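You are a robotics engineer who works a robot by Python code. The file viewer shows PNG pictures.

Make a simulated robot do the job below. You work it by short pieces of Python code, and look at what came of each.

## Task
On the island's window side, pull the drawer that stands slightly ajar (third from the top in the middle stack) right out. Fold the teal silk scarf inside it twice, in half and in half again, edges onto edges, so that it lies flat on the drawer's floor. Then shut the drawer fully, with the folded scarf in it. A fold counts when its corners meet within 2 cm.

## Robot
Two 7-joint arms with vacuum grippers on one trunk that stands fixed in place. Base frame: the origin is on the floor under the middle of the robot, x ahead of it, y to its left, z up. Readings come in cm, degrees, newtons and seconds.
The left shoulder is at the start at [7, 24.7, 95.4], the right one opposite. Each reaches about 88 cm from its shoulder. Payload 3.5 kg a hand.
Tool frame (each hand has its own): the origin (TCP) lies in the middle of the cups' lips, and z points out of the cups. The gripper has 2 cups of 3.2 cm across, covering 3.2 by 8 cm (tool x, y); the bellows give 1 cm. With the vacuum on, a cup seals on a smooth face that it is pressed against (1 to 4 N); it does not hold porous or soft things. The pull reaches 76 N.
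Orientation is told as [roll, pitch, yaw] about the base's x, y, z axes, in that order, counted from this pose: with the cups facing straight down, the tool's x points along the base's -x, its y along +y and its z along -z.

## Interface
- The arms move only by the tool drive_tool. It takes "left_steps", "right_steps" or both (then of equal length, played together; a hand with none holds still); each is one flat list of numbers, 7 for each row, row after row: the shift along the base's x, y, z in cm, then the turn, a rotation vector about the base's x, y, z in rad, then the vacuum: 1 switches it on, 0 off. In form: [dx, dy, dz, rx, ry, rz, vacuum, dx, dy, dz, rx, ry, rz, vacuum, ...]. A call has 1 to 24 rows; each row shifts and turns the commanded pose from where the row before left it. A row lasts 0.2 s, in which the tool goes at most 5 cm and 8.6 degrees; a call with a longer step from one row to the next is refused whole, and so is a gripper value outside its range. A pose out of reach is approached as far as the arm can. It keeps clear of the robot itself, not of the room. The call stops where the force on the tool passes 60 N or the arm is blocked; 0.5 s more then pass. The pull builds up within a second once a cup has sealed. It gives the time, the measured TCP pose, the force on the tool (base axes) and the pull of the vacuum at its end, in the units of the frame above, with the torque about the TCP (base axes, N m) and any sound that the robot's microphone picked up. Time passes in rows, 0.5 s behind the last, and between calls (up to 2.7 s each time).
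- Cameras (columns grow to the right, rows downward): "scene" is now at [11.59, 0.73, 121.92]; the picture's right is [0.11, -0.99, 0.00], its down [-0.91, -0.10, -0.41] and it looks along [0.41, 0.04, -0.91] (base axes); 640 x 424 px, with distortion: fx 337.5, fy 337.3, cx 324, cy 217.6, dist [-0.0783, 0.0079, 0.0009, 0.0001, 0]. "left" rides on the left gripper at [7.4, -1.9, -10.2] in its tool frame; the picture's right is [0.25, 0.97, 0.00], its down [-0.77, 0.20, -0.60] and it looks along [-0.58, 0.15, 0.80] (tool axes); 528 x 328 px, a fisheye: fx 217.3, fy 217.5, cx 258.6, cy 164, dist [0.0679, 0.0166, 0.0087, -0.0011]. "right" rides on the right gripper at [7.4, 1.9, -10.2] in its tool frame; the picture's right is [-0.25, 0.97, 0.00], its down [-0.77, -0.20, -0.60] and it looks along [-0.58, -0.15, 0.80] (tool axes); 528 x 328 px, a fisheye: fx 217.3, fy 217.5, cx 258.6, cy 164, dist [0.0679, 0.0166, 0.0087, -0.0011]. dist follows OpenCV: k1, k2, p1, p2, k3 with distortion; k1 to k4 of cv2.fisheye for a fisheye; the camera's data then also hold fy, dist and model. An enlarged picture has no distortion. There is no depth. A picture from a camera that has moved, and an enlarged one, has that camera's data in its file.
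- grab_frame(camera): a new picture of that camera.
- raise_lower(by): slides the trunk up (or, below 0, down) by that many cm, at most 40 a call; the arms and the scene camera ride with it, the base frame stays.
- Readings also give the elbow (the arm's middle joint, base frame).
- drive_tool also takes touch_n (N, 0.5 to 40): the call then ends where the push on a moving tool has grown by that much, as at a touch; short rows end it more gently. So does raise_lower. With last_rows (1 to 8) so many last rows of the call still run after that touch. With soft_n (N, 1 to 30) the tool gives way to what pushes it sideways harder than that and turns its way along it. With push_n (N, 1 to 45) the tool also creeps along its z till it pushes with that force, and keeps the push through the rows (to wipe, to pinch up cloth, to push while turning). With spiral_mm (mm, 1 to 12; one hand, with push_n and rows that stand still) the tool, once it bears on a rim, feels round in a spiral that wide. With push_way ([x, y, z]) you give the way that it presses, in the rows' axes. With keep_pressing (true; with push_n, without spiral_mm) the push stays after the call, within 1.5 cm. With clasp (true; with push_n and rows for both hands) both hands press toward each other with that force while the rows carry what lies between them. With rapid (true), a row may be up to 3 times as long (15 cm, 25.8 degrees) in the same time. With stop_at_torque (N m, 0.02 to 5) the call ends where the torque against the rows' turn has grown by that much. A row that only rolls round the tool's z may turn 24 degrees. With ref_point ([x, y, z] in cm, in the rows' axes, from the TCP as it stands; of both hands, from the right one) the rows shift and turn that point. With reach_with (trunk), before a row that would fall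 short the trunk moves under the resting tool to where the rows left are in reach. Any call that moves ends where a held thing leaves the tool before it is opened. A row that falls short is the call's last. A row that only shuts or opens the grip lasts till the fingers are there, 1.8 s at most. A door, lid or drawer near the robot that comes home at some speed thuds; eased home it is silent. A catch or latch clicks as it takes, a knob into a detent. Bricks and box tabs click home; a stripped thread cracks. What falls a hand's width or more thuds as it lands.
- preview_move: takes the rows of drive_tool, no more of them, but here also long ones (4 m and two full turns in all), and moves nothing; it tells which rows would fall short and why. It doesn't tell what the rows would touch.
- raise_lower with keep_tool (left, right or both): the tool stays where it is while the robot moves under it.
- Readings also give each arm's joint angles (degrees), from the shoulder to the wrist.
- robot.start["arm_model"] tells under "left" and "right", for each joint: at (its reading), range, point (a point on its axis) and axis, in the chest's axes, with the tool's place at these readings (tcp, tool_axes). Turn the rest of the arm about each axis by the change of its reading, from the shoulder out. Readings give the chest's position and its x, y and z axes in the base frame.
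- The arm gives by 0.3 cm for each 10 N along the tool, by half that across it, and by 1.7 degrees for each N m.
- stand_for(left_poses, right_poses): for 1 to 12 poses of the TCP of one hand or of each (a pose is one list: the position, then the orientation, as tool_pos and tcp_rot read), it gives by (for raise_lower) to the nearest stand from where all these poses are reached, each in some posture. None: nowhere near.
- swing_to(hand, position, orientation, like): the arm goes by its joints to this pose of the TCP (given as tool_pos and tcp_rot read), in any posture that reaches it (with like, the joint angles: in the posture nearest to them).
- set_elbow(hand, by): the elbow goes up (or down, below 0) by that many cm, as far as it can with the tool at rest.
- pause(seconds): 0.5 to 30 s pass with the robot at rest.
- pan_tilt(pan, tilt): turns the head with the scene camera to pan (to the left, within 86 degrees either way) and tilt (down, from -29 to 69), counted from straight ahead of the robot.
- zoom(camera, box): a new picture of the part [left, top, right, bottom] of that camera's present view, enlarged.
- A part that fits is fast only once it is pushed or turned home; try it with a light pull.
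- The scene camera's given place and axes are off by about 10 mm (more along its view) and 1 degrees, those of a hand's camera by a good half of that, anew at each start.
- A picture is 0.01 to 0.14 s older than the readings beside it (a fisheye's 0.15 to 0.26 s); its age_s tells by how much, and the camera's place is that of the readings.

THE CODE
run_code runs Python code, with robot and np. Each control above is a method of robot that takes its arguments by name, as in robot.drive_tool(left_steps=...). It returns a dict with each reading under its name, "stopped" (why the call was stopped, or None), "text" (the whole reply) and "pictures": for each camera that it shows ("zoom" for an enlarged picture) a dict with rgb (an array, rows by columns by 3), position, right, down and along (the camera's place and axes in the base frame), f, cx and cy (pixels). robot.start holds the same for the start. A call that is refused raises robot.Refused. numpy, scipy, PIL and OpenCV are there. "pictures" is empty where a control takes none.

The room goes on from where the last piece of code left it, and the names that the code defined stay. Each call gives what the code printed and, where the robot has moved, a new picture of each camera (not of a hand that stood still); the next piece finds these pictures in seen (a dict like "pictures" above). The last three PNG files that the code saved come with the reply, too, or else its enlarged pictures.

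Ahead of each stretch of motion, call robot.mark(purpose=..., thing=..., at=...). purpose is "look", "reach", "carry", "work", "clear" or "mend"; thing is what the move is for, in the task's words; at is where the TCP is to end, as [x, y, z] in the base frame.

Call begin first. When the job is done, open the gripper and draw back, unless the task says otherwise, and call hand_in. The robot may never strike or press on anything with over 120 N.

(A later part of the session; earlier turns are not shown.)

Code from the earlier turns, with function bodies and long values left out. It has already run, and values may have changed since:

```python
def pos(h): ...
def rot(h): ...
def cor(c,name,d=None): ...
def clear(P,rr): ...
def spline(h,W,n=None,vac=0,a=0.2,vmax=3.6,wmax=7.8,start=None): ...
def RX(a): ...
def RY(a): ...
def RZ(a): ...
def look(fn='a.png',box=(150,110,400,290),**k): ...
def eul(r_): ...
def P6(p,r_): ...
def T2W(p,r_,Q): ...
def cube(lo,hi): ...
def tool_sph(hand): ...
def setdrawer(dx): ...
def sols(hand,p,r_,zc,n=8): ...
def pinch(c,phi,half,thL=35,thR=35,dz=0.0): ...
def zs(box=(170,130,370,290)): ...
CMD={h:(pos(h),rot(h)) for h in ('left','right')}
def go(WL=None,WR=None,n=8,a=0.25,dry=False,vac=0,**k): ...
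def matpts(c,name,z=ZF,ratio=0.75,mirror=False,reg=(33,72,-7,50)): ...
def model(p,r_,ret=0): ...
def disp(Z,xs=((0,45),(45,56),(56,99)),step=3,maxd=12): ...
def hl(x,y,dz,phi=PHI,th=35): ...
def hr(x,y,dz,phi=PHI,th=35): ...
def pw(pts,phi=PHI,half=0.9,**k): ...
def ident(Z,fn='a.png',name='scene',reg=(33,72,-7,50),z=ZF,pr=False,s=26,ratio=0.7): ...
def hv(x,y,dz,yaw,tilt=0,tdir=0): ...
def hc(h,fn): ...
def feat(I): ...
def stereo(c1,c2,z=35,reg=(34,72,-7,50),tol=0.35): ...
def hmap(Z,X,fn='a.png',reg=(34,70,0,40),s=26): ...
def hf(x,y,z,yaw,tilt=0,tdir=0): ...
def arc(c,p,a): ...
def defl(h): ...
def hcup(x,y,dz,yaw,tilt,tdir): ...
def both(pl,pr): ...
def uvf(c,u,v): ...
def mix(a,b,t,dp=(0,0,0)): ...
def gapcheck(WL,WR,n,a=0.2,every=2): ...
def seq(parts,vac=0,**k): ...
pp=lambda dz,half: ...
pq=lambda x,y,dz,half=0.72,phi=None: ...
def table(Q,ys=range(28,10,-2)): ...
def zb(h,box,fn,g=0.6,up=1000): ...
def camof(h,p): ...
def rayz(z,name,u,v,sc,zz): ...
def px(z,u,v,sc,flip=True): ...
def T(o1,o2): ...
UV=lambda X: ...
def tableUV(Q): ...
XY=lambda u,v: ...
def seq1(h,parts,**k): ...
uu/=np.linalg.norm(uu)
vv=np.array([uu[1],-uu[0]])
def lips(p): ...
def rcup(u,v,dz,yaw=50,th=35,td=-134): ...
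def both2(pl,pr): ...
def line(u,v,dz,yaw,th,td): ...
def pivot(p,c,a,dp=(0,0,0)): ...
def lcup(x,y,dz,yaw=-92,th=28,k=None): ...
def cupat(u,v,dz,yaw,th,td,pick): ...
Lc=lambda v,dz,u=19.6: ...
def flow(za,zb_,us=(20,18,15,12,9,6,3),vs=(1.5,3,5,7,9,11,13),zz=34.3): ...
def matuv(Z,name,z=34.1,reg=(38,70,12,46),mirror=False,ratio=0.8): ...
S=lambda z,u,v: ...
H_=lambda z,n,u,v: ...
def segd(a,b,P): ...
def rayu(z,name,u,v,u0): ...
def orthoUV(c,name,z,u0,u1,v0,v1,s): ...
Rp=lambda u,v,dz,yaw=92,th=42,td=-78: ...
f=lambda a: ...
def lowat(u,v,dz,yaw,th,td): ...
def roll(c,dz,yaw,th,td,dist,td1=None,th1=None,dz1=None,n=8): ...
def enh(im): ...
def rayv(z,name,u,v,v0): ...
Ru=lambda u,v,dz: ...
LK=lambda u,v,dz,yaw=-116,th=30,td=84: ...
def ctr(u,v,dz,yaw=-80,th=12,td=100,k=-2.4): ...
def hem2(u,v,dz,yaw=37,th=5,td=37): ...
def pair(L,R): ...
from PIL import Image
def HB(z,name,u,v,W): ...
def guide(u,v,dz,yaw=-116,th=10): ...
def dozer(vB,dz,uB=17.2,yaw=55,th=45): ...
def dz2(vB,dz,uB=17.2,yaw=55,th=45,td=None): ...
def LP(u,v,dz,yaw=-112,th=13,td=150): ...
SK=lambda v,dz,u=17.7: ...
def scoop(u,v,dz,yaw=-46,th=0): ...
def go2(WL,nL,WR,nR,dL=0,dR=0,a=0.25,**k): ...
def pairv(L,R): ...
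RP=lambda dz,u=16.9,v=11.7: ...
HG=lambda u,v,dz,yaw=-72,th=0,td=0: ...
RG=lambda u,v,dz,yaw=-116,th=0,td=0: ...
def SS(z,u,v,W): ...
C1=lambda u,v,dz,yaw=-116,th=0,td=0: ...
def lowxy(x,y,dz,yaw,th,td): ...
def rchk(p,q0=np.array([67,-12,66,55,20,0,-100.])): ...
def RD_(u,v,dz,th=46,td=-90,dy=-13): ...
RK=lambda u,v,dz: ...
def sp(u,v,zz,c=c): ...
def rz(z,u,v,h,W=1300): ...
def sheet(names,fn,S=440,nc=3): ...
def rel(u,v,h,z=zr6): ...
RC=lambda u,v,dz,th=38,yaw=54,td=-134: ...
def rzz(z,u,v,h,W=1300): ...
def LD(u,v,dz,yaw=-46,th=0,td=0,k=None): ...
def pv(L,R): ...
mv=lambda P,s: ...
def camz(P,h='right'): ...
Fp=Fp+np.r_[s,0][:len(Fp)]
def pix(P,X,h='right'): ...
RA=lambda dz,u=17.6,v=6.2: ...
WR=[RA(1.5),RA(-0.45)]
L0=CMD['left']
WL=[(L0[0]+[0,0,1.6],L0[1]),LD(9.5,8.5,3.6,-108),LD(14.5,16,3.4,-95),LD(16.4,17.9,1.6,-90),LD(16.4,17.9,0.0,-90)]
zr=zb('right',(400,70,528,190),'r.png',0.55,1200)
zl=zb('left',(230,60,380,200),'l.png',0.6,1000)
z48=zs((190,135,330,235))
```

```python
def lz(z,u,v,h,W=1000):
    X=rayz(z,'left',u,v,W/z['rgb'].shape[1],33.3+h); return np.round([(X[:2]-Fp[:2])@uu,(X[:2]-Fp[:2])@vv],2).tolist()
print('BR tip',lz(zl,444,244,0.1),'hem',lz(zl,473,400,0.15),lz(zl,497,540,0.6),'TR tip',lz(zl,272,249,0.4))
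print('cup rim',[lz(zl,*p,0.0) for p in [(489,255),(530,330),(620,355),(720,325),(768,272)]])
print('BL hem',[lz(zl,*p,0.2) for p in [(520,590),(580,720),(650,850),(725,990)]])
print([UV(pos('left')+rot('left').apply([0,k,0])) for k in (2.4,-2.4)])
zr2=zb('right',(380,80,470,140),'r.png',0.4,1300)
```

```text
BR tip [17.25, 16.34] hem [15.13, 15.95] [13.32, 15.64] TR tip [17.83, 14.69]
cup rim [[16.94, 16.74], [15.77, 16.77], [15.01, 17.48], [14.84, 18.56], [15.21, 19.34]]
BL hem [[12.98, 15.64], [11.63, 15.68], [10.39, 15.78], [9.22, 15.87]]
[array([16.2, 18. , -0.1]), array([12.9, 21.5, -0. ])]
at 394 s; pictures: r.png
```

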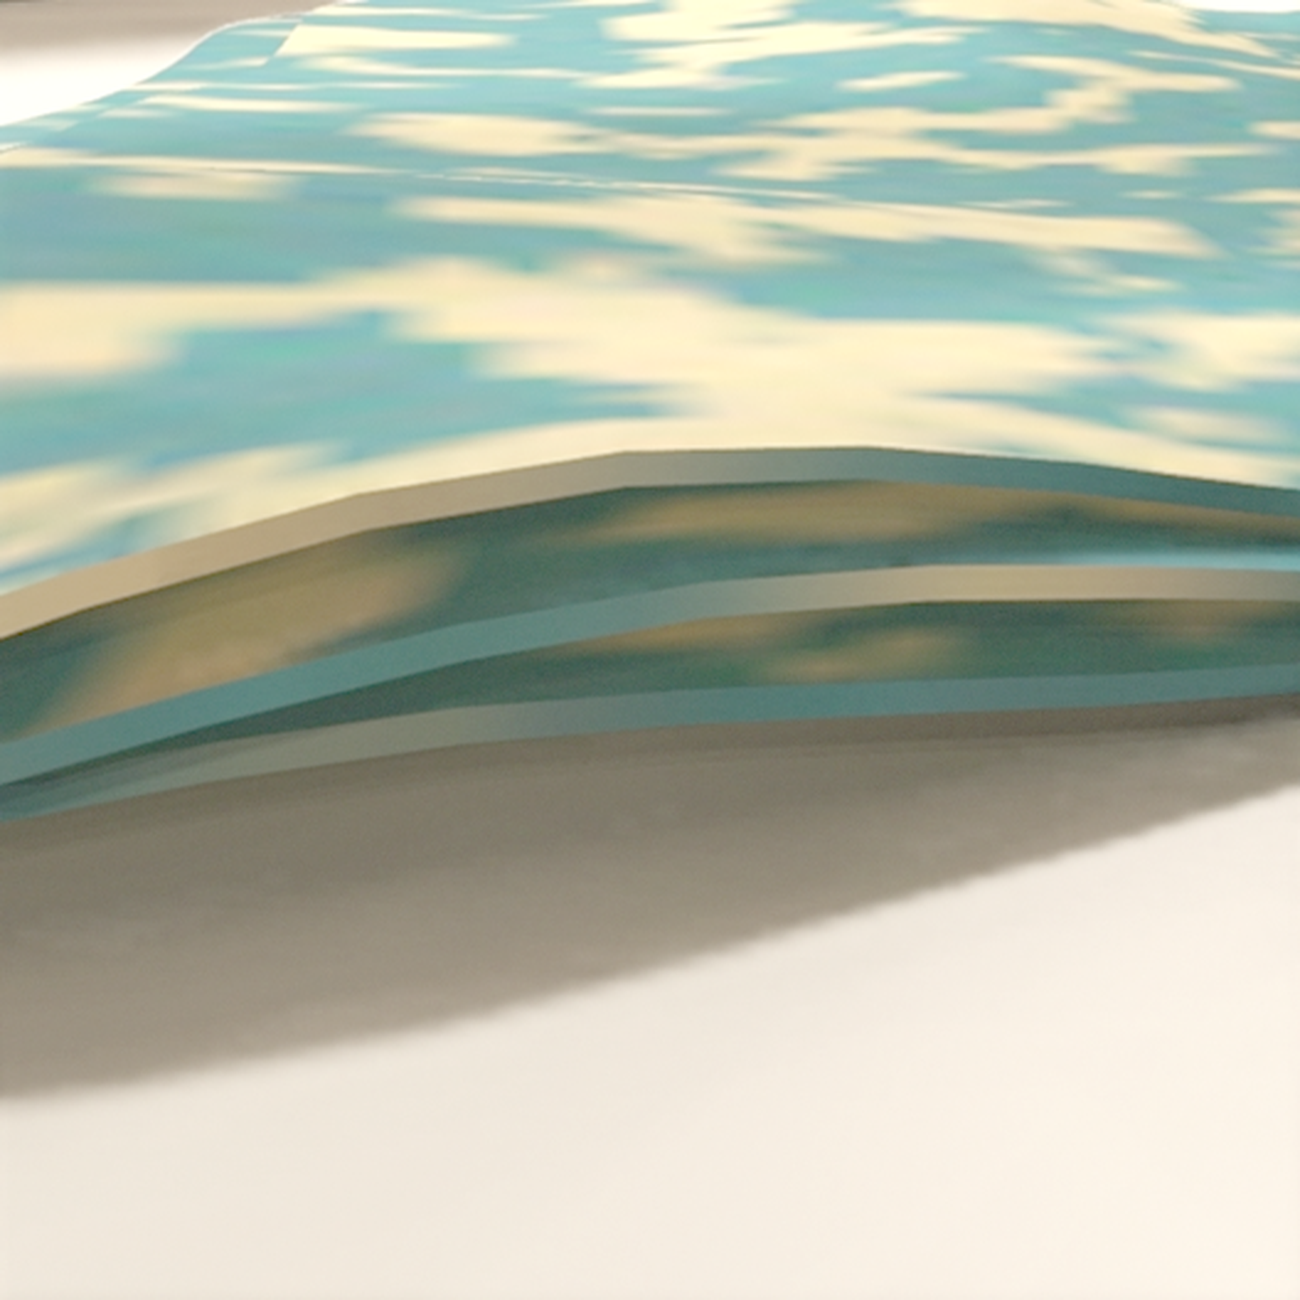

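```python
L_=lambda u,v,dz: LD(u,v,dz,-90)
W=[L_(16.4,17.3,-0.03),L_(16.4,16.6,0.02),L_(16.4,16.2,0.45),L_(16.4,15.8,0.7)]
robot.mark(purpose='mend',thing='teal silk scarf',at=list(map(float,W[-1][0])))
r=go(W,None,n=8,a=0.25)
def look2():
    global zr,zl
    zr=zb('right',(400,75,528,175),'r.png',0.5,1200); zl=zb('left',(250,70,400,210),'l.png',0.6,1000)
look2()
```

```text
t 396.2 stopped None chest [-0.09, -0.0, 80.08] []
  left [47.35, 11.38, 33.92] [-0.1, -0.3, -89.9] F [0.3, 0.7, 0.2] T [-0.01, -0.01, 0.04] pull 0.0 q [85.7, 15.0, 55.3, 92.6, 54.2, 5.5, -102.9] el [42.06, 31.72, 75.73]
at 396 s; pictures: scene, left, r.png, l.png
```

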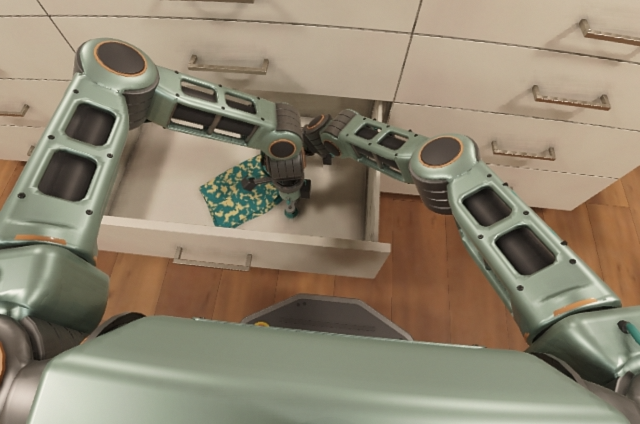

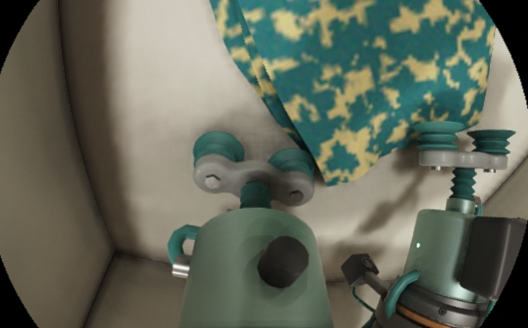

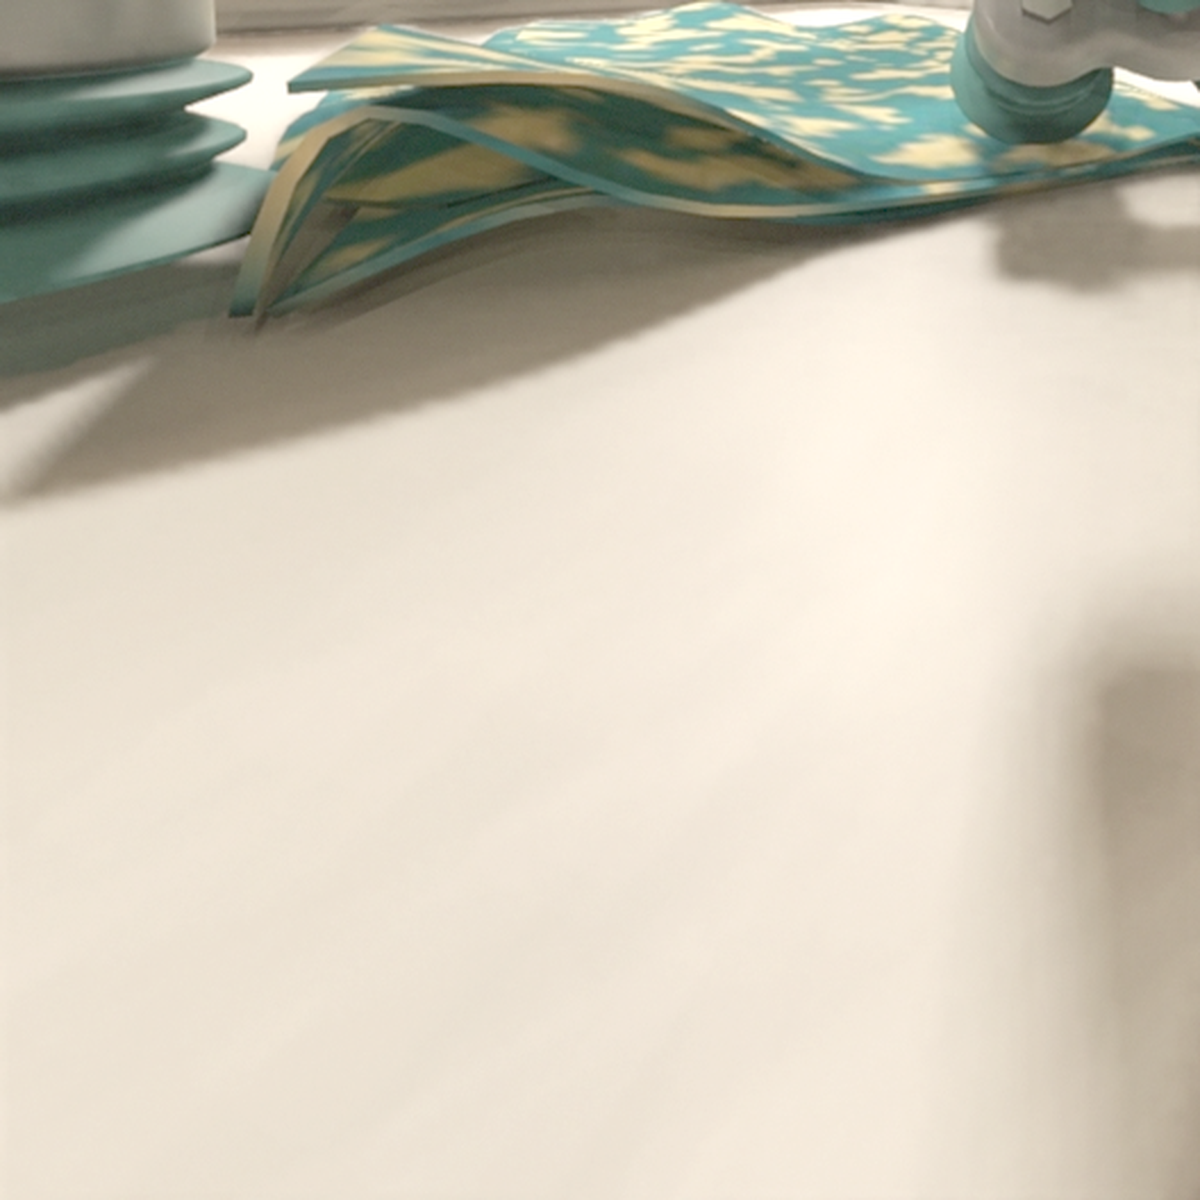

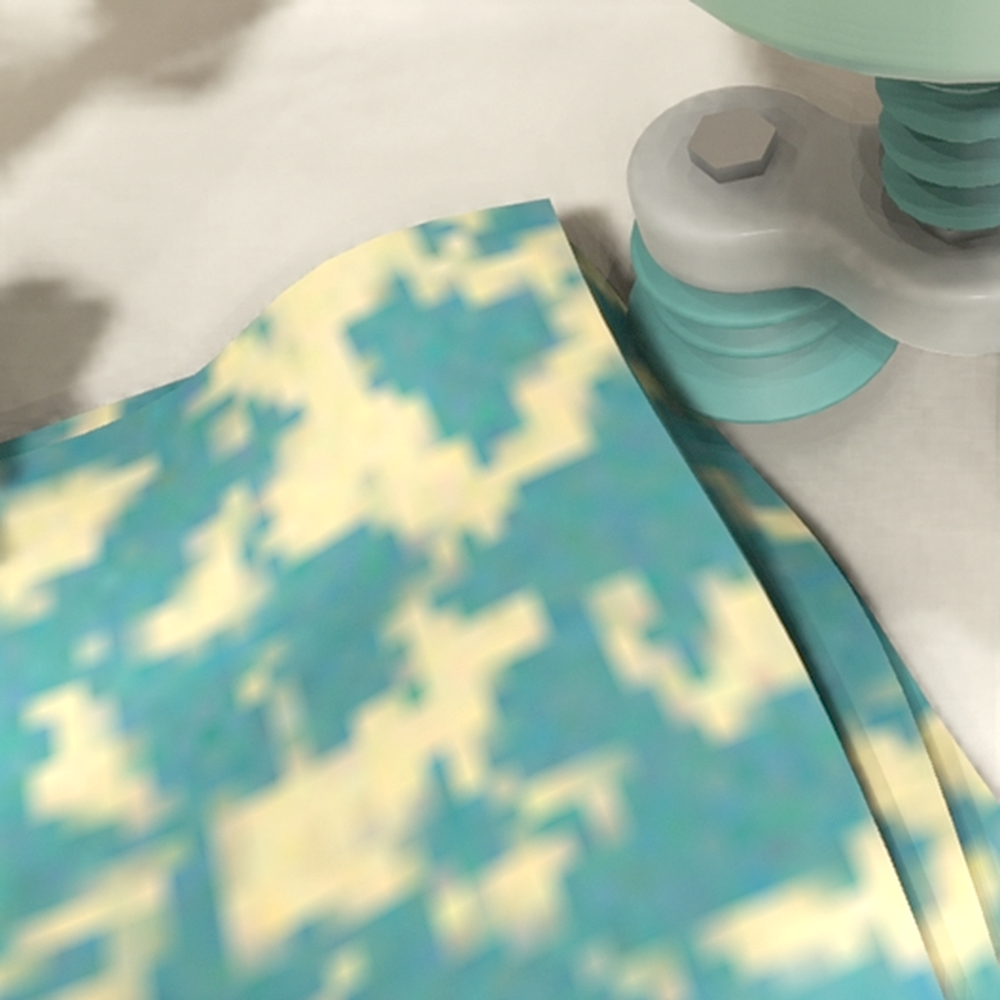

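```python
zr2=zb('right',(452,88,512,148),'r.png',0.4,1300)
zr3=zb('right',(420,90,480,150),'r2.png',0.4,1300)
```

```text
at 396 s; pictures: r.png, r2.png
```

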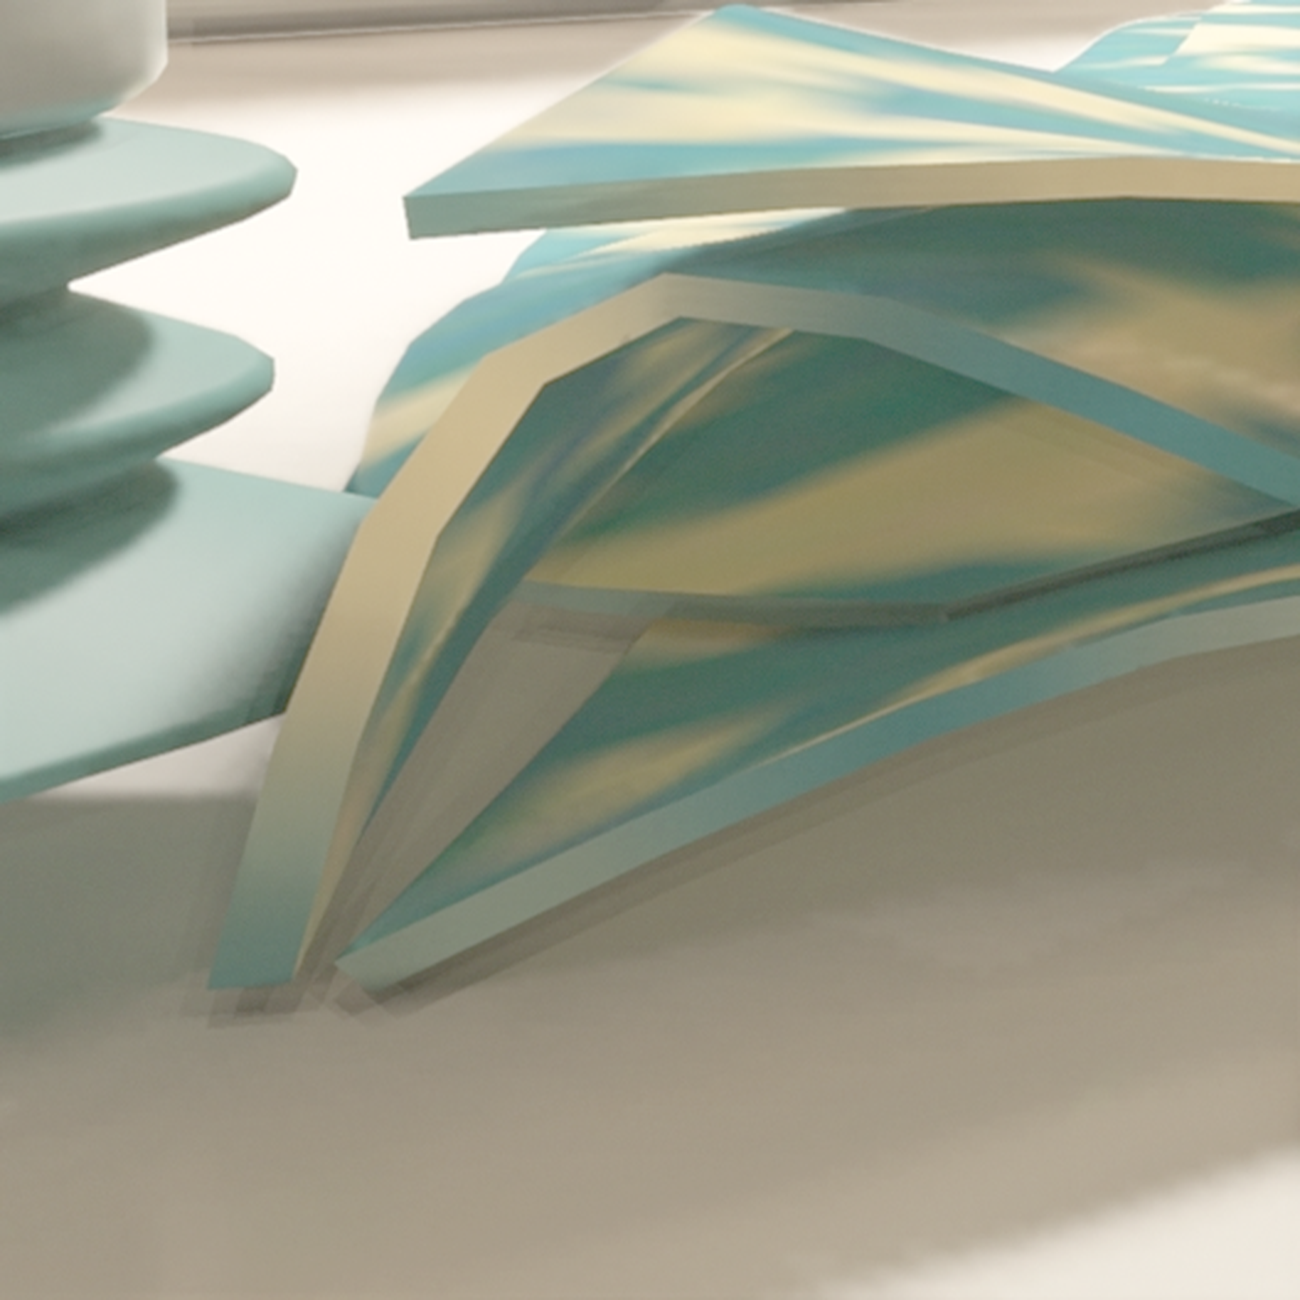

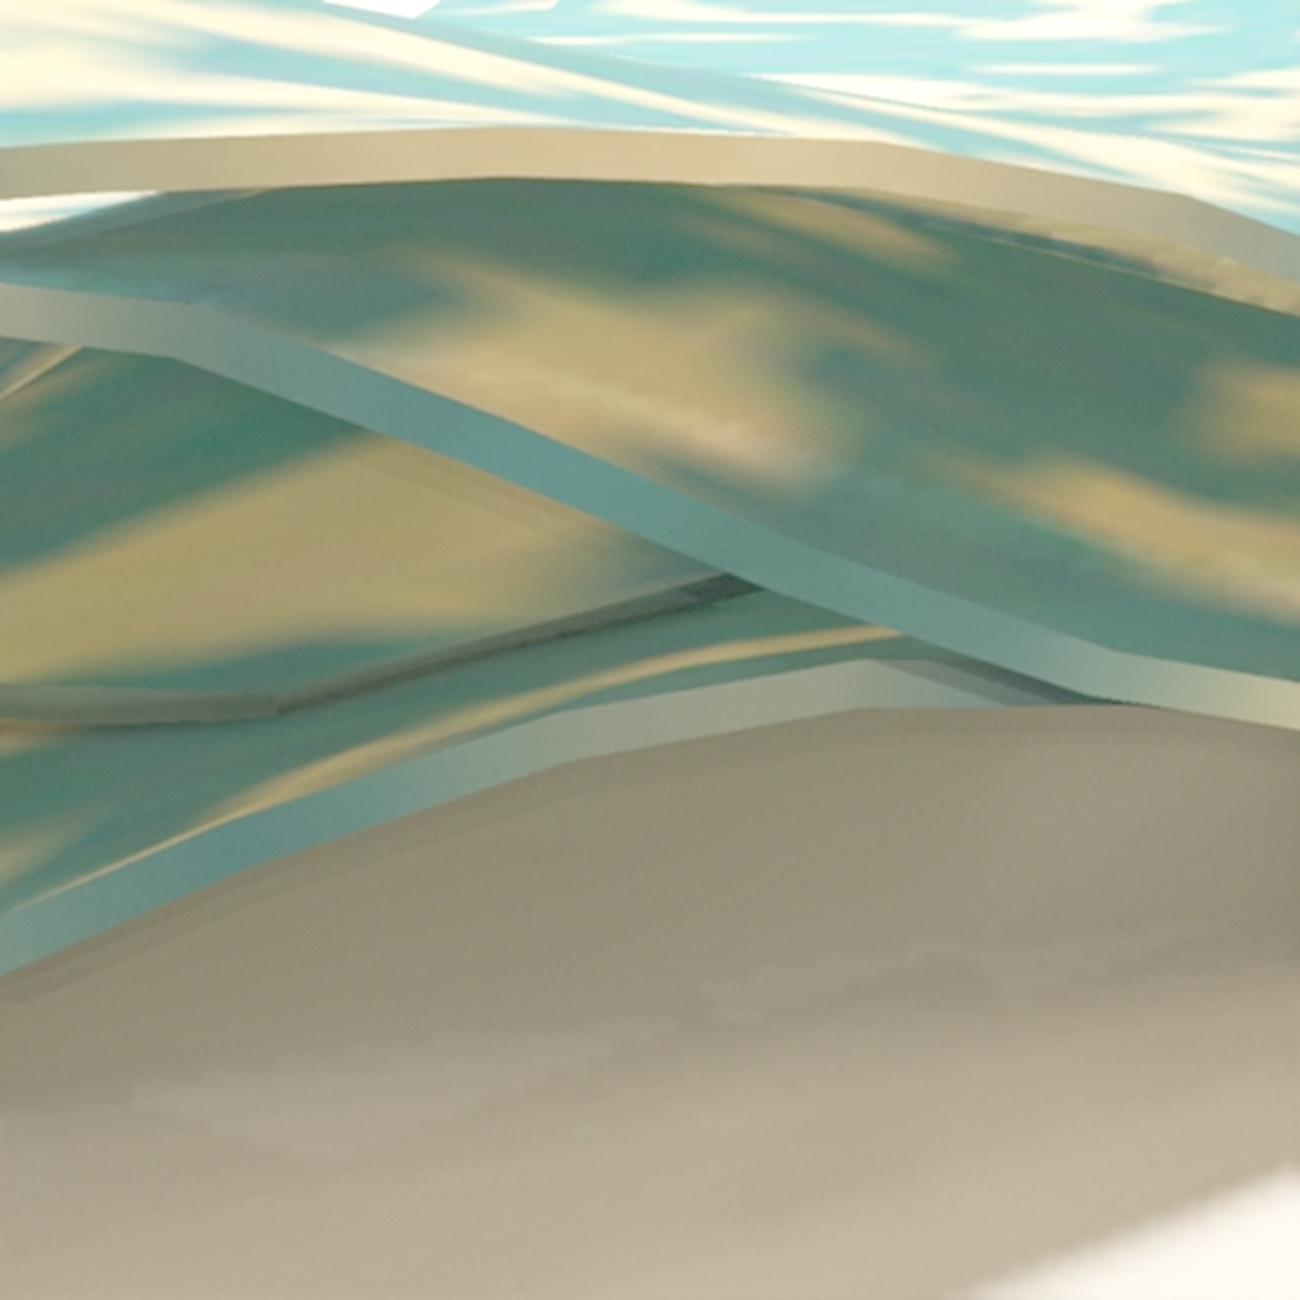

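```python
print('cam',UV(np.array(cor(zr2,'right')['position'])),zr2['f'])
for h in (-0.1,0.0,0.1): print(h,'TL tip',rzz(zr2,358,978,h),'BR tip',rzz(zr2,250,985,h),'TL hem',rzz(zr2,645,630,h+0.05))
for h in (0.1,0.2,0.3,0.4,0.5,0.6): print(h,'BL tip',rzz(zr2,948,610,h),'hem',rzz(zr2,700,607,h),rzz(zr2,520,592,h),'side',rzz(zr3,740,583,h))
for h in (0.3,0.5,0.7,0.9): print(h,'TL side top',rzz(zr3,870,685,h))
X,e=T(HB(zl,'left',550,199,1000),HB(zr2,'right',408,215,1300)); print('TR tip',UV(X),e)
```

```text
cam [26.1 12.3  3.7] 734.4
-0.1 TL tip [17.1, 14.41] BR tip [17.0, 14.59] TL hem [14.47, 14.4]
0.0 TL tip [17.34, 14.36] BR tip [17.24, 14.53] TL hem [14.78, 14.34]
0.1 TL tip [17.58, 14.3] BR tip [17.48, 14.47] TL hem [15.09, 14.28]
0.1 BL tip [15.2, 13.61] hem [14.75, 14.23] [14.27, 14.69] side [14.62, 12.7]
0.2 BL tip [15.51, 13.57] hem [15.07, 14.17] [14.6, 14.62] side [14.94, 12.69]
0.3 BL tip [15.81, 13.54] hem [15.38, 14.12] [14.93, 14.56] side [15.26, 12.67]
0.4 BL tip [16.12, 13.5] hem [15.7, 14.06] [15.26, 14.49] side [15.59, 12.66]
0.5 BL tip [16.42, 13.46] hem [16.02, 14.01] [15.59, 14.42] side [15.91, 12.65]
0.6 BL tip [16.73, 13.43] hem [16.34, 13.96] [15.93, 14.36] side [16.23, 12.64]
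0.3 TL side top [16.46, 12.38]
0.5 TL side top [17.03, 12.37]
0.7 TL side top [17.6, 12.37]
0.9 TL side top [18.18, 12.36]
TR tip [17.8 14.2  2.2] 0.06624143412824317
at 396 s; pictures: none, as the robot has not moved
```

```python
W=[L_(16.3,16.9,0.6),LD(15.6,17.9,0.5,-96),LD(14.0,17.7,0.35,-108)]
gapcheck(W,[CMD['right']],8,a=0.25,every=2)
robot.mark(purpose='mend',thing='teal silk scarf',at=list(map(float,W[-1][0])))
r=go(W,None,n=8,a=0.25)
look2()
```

```text
2 [46.4 10.6 34. ] [60.1 18.4 34.8] gap 3.9 (7.6, 'front', 17) (3.5, 'wallR', 10) err 0.0 0.0
4 [45.3 10.7 33.9] [60.1 18.4 34.8] gap 4.8 (6.4, 'front', 17) (3.5, 'wallR', 10) err 0.0 0.0
6 [44.7 11.7 33.8] [60.1 18.4 34.8] gap 5.8 (5.9, 'front', 17) (3.5, 'wallR', 10) err 0.0 0.0
8 [44.6 12.4 33.8] [60.1 18.4 34.8] gap 6.4 (5.8, 'front', 17) (3.5, 'wallR', 10) err 0.0 0.0
every row is in reach
t 398.1 stopped None chest [0.01, 0.05, 80.66] []
  left [44.37, 12.37, 33.75] [0.1, -0.2, -107.8] F [0.1, -0.5, -0.4] T [0.0, -0.04, 0.0] pull 0.1 q [86.6, 16.3, 51.6, 99.2, 51.3, 9.1, -117.0] el [41.66, 32.67, 76.77]
at 398 s; pictures: scene, left, r.png, l.png
```

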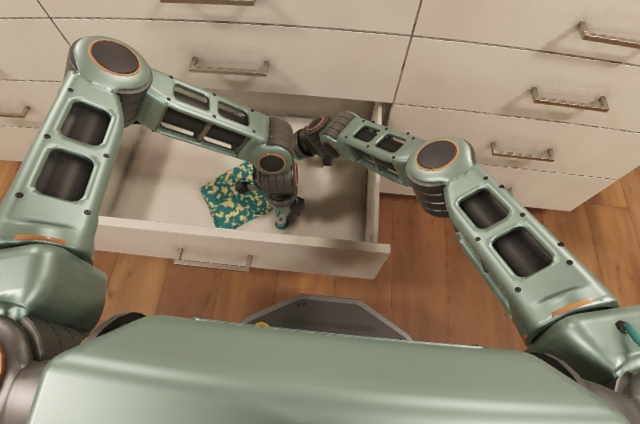

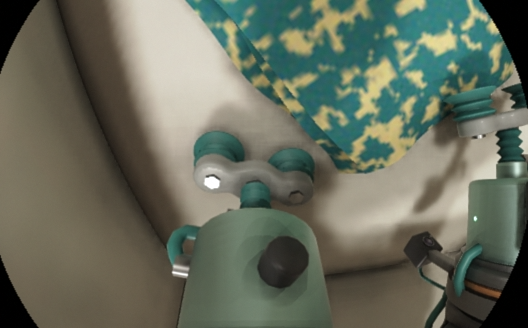

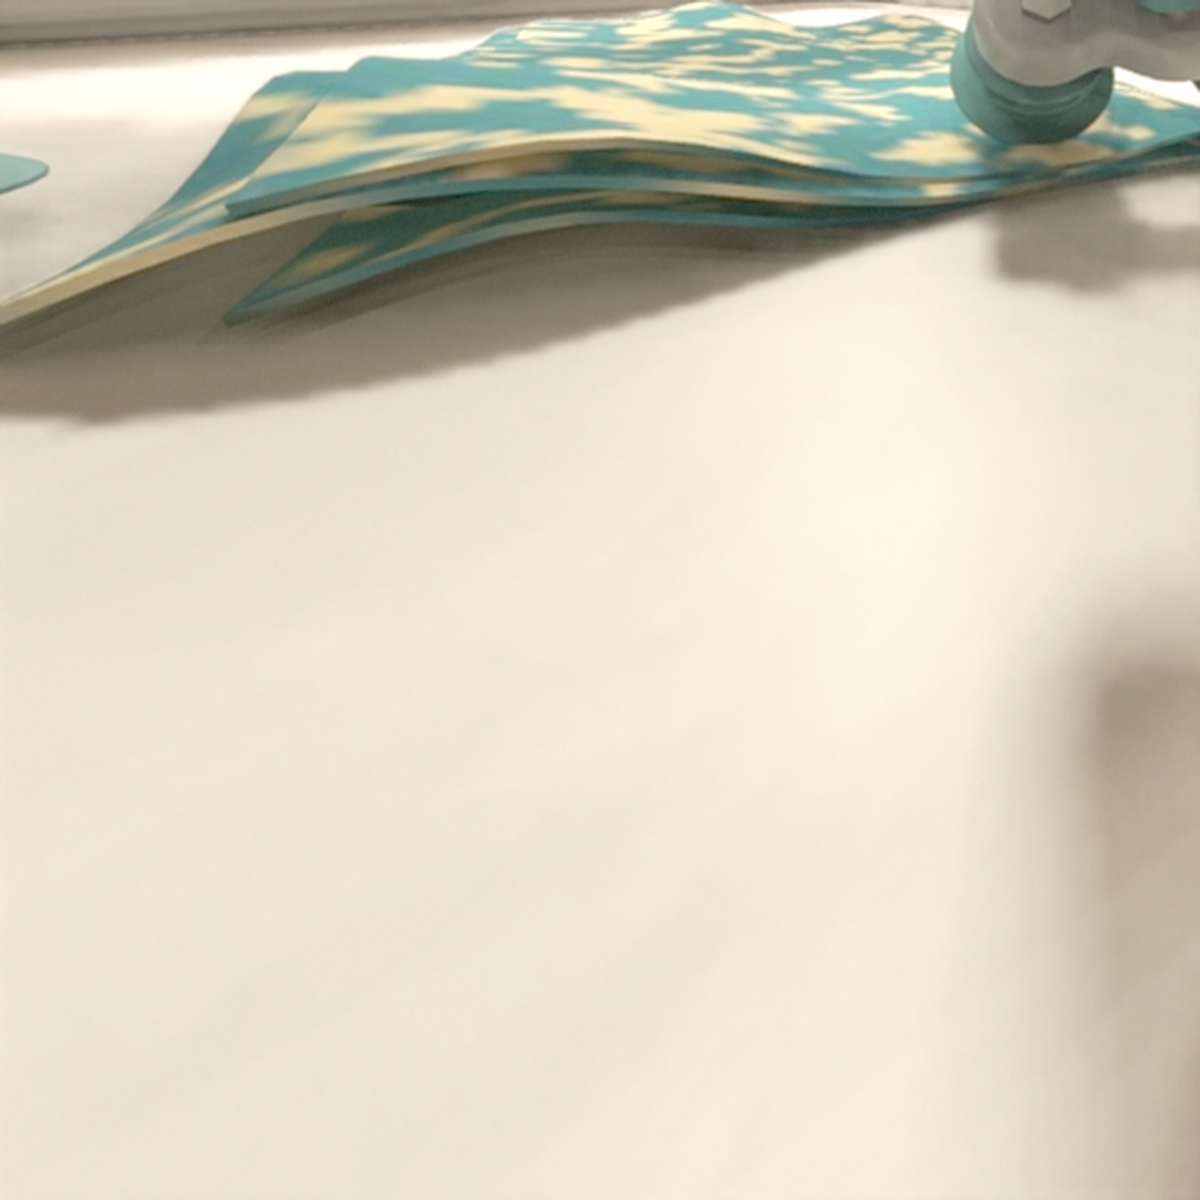

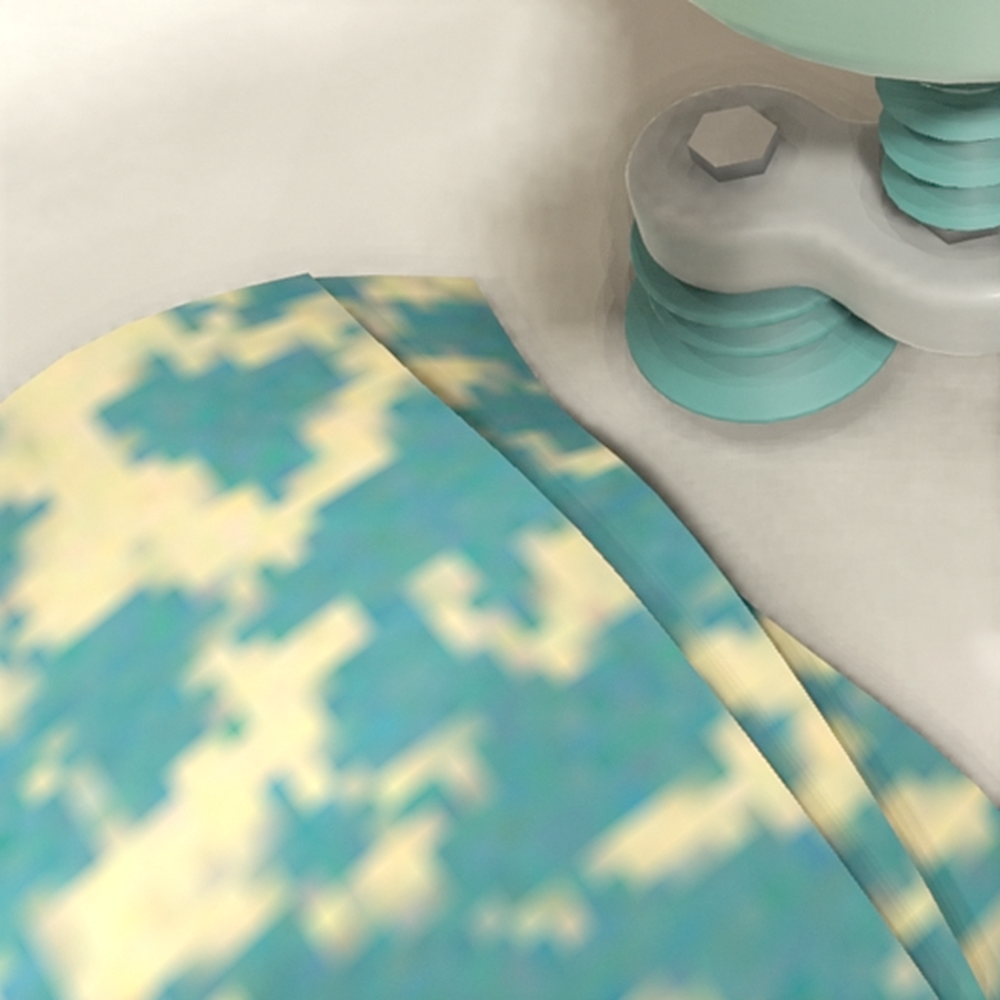

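```python
zr2=zb('right',(455,85,528,158),'r.png',0.4,1300)
X,e=T(HB(zl,'left',309,274,1000),HB(zr,'right',228,208,1200)); print('TR tip',UV(X),e)
print('BR tip',lz(zl,476,279,0.05),'hem',lz(zl,540,385,0.15))
for h in (0.4,0.7,1.0): print(h,[lz(zl,*p,h) for p in [(600,440),(650,485),(700,545),(750,605)]])
print('TL tip',rzz(zr,228,320,0.0,1200))
for rr in [(235,120),(255,92),(275,74)]:
    best=min(((T(HB(zl,'left',*l,1000),HB(zr,'right',*rr,1200)),l) for l in [np.array(a)+(np.array(b)-a)*t for a,b in [((540,385),(600,440)),((600,440),(650,485)),((650,485),(750,605))] for t in np.linspace(0,1,15)]),key=lambda x:x[0][1]); print(rr,UV(best[0][0]),round(best[0][1],2),best[1])
print([UV(pos('left')+rot('left').apply([0,k,0])) for k in (2.4,-2.4)], [lz(zl,*p,0.45) for p in [(626,310),(660,385),(755,421),(860,392)]])
```

```text
TR tip [17.6 14.5  1.1] 0.10097926891047428
BR tip [17.17, 16.13] hem [15.2, 15.7]
0.4 [[13.93, 15.66], [13.1, 15.67], [12.18, 15.58], [11.32, 15.49]]
0.7 [[13.73, 15.59], [12.92, 15.61], [12.02, 15.51], [11.18, 15.42]]
1.0 [[13.52, 15.52], [12.74, 15.54], [11.86, 15.45], [11.05, 15.36]]
TL tip [17.3, 14.55]
(235, 120) [12.7 15.6  0.8] 0.01 [657.14 493.57]
(255, 92) [12.4 15.5  1.1] 0.01 [664.29 502.14]
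(275, 74) [11.9 15.4  1.3] 0.0 [685.71 527.86]
[array([13.9, 17.9,  0.5]), array([ 9.6, 20.2,  0.4])] [[15.1, 16.94], [13.99, 16.54], [12.86, 16.93], [12.29, 17.96]]
at 398 s; pictures: r.png
```

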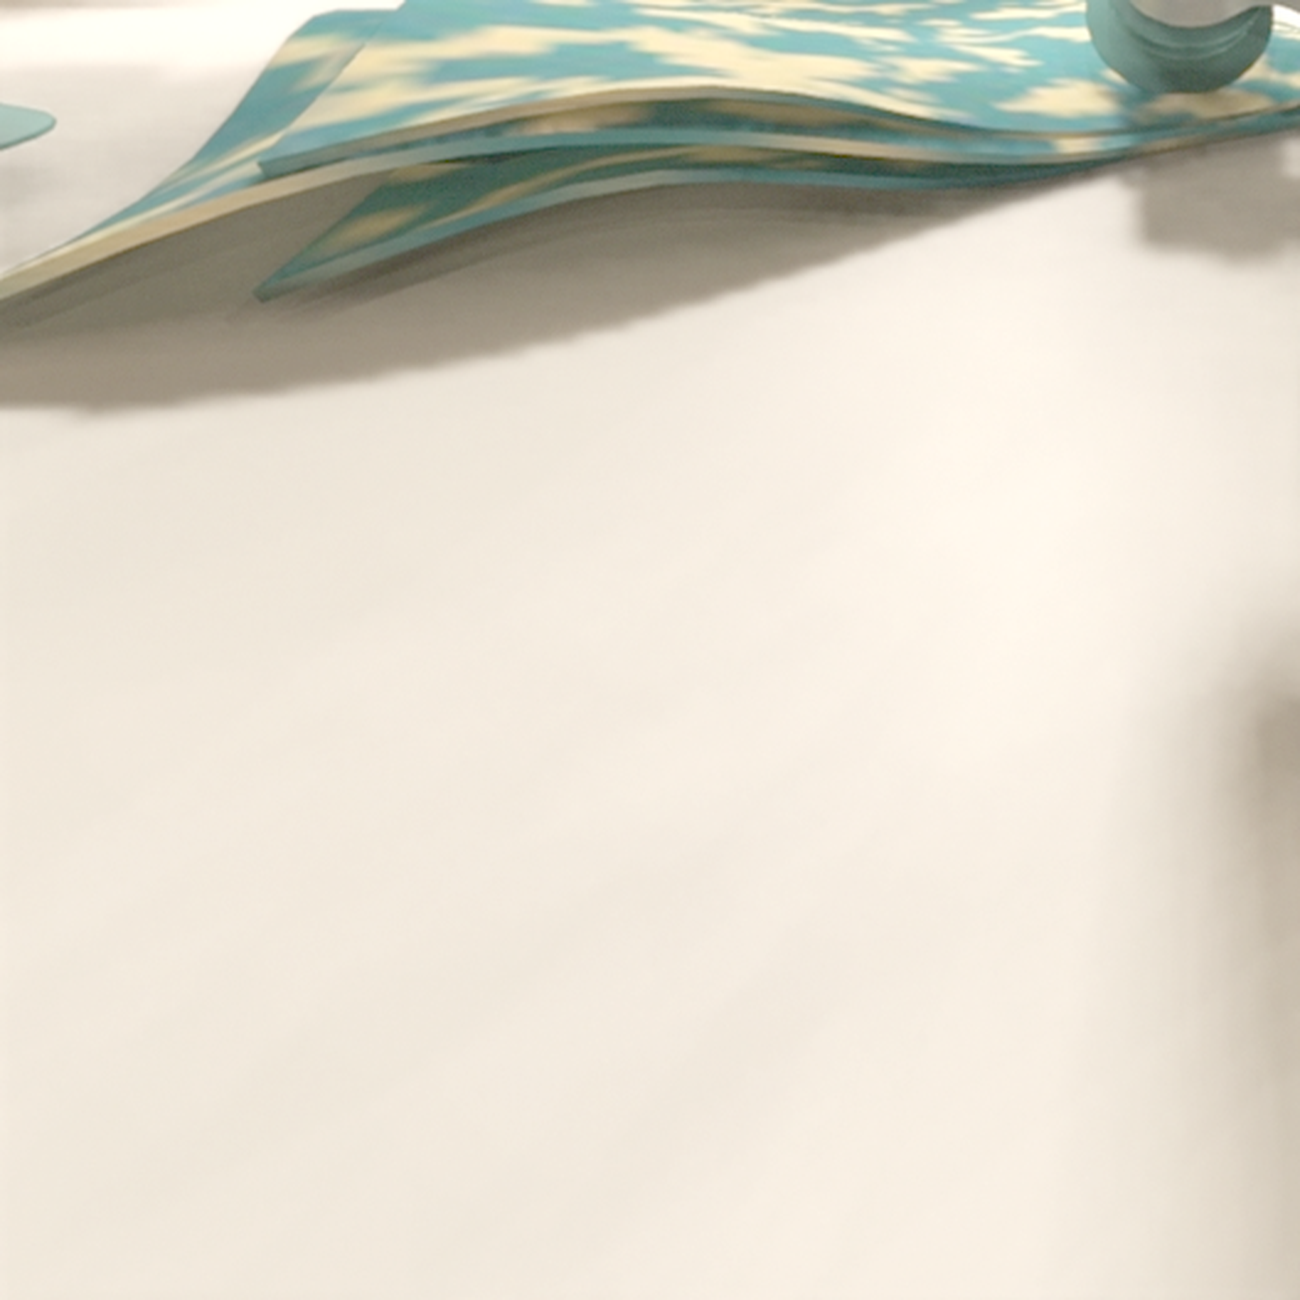

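```python
W=[LD(14.0,17.3,0.0,-108),LD(14.0,16.55,0.02,-108),LD(14.0,16.15,0.75,-108),LD(14.1,15.6,1.4,-106)]
robot.mark(purpose='mend',thing='teal silk scarf',at=list(map(float,W[-1][0])))
rows=np.reshape(spline('left',W,n=9,a=0.2,vac=0,start=CMD['left']),(-1,7)); p=CMD['left'][0].copy()
for row in rows: p=p+row[:3]; print(UV(p+W[0][1].apply([0,2.4,0])),end=' ')
r=go(W,None,n=9,a=0.2)
look2()
```

```text
[14.  17.6  0.3] [14.  17.4  0.1] [14.  16.9  0.1] [14.  16.5  0.1] [14.  16.3  0.4] [14.  16.1  0.9] [14.1 15.9  1.2] [14.1 15.7  1.4] [14.1 15.7  1.5] t 400.2 stopped None chest [-0.02, 0.01, 80.69] []
  left [46.02, 13.53, 34.65] [0.0, -0.1, -105.9] F [0.2, -0.6, 0.3] T [-0.04, -0.03, 0.01] pull 0.0 q [87.5, 18.2, 52.5, 97.7, 52.0, 7.2, -118.2] el [41.42, 33.34, 77.27]
at 400 s; pictures: scene, left, r.png, l.png
```

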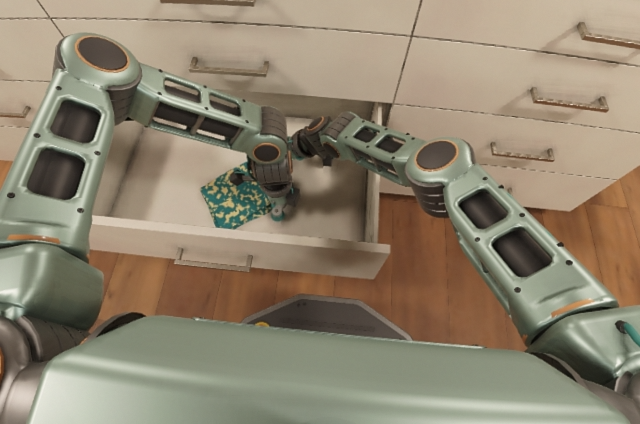

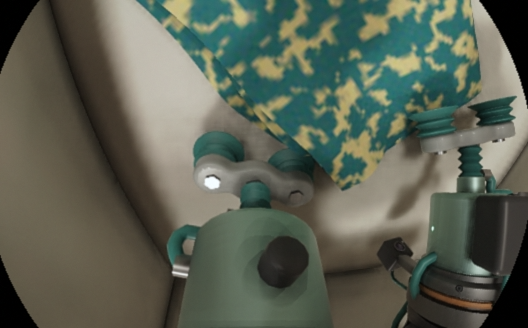

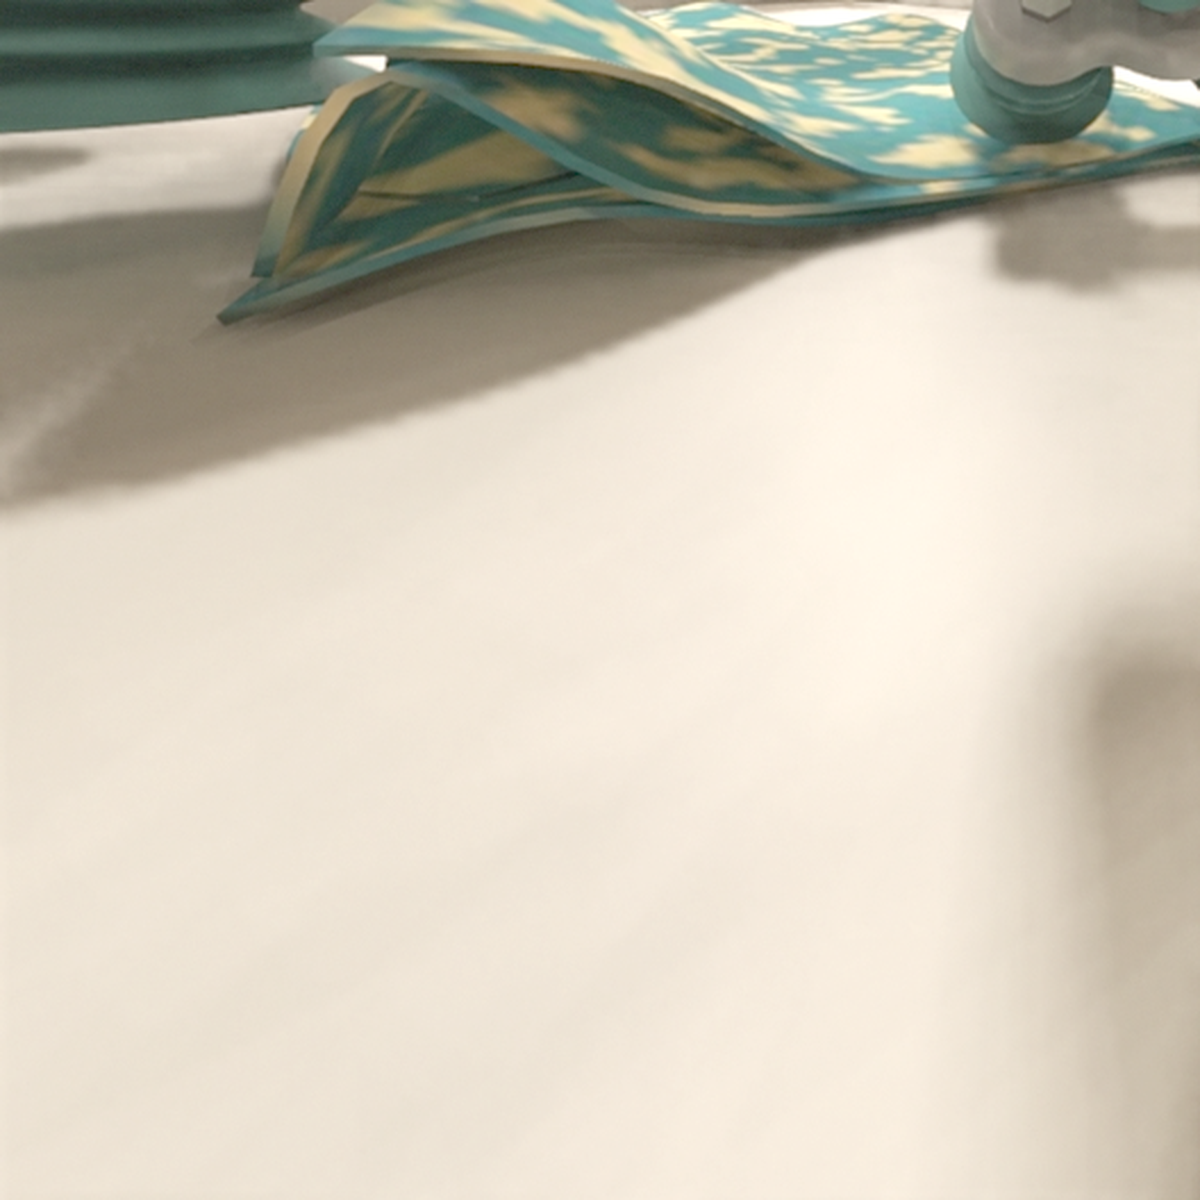

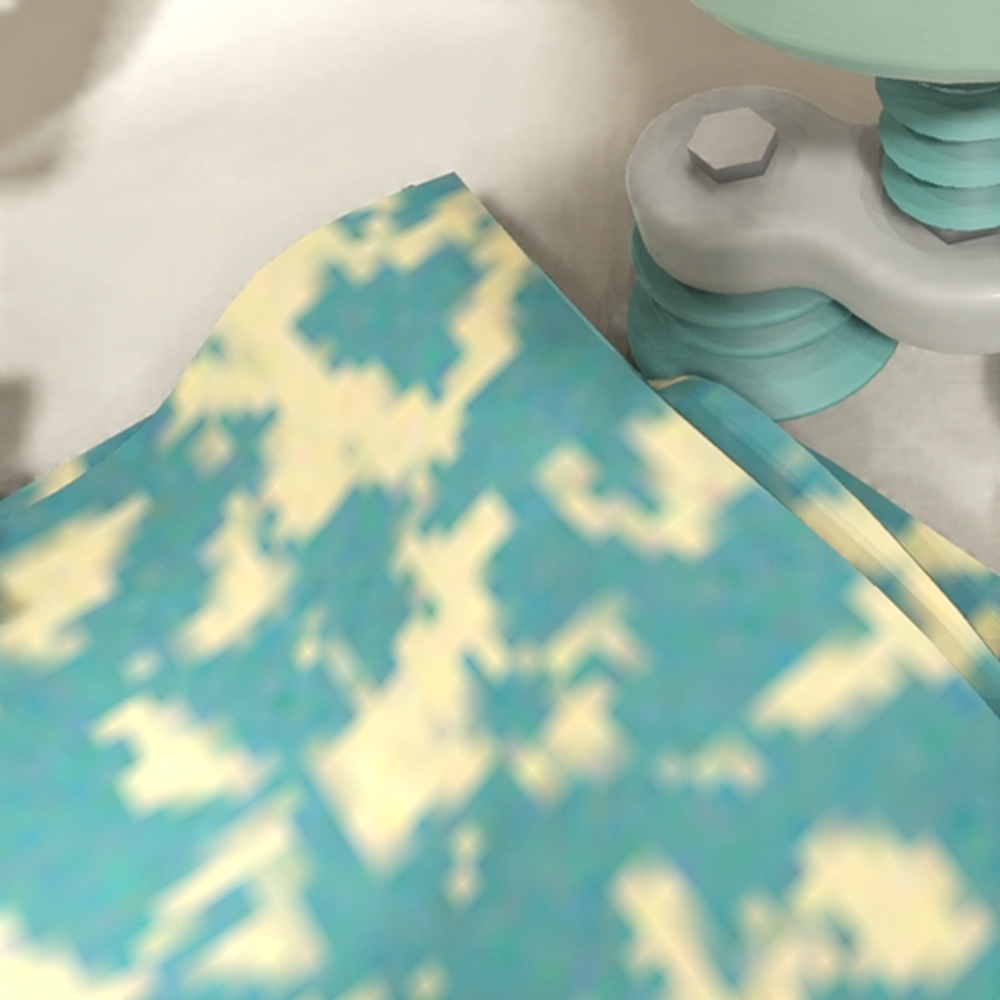

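```python
zr2=zb('right',(452,92,516,156),'r.png',0.4,1300)
zr3=zb('right',(440,110,528,200),'r2.png',0.45,1200)
```

```text
at 400 s; pictures: r.png, r2.png
```

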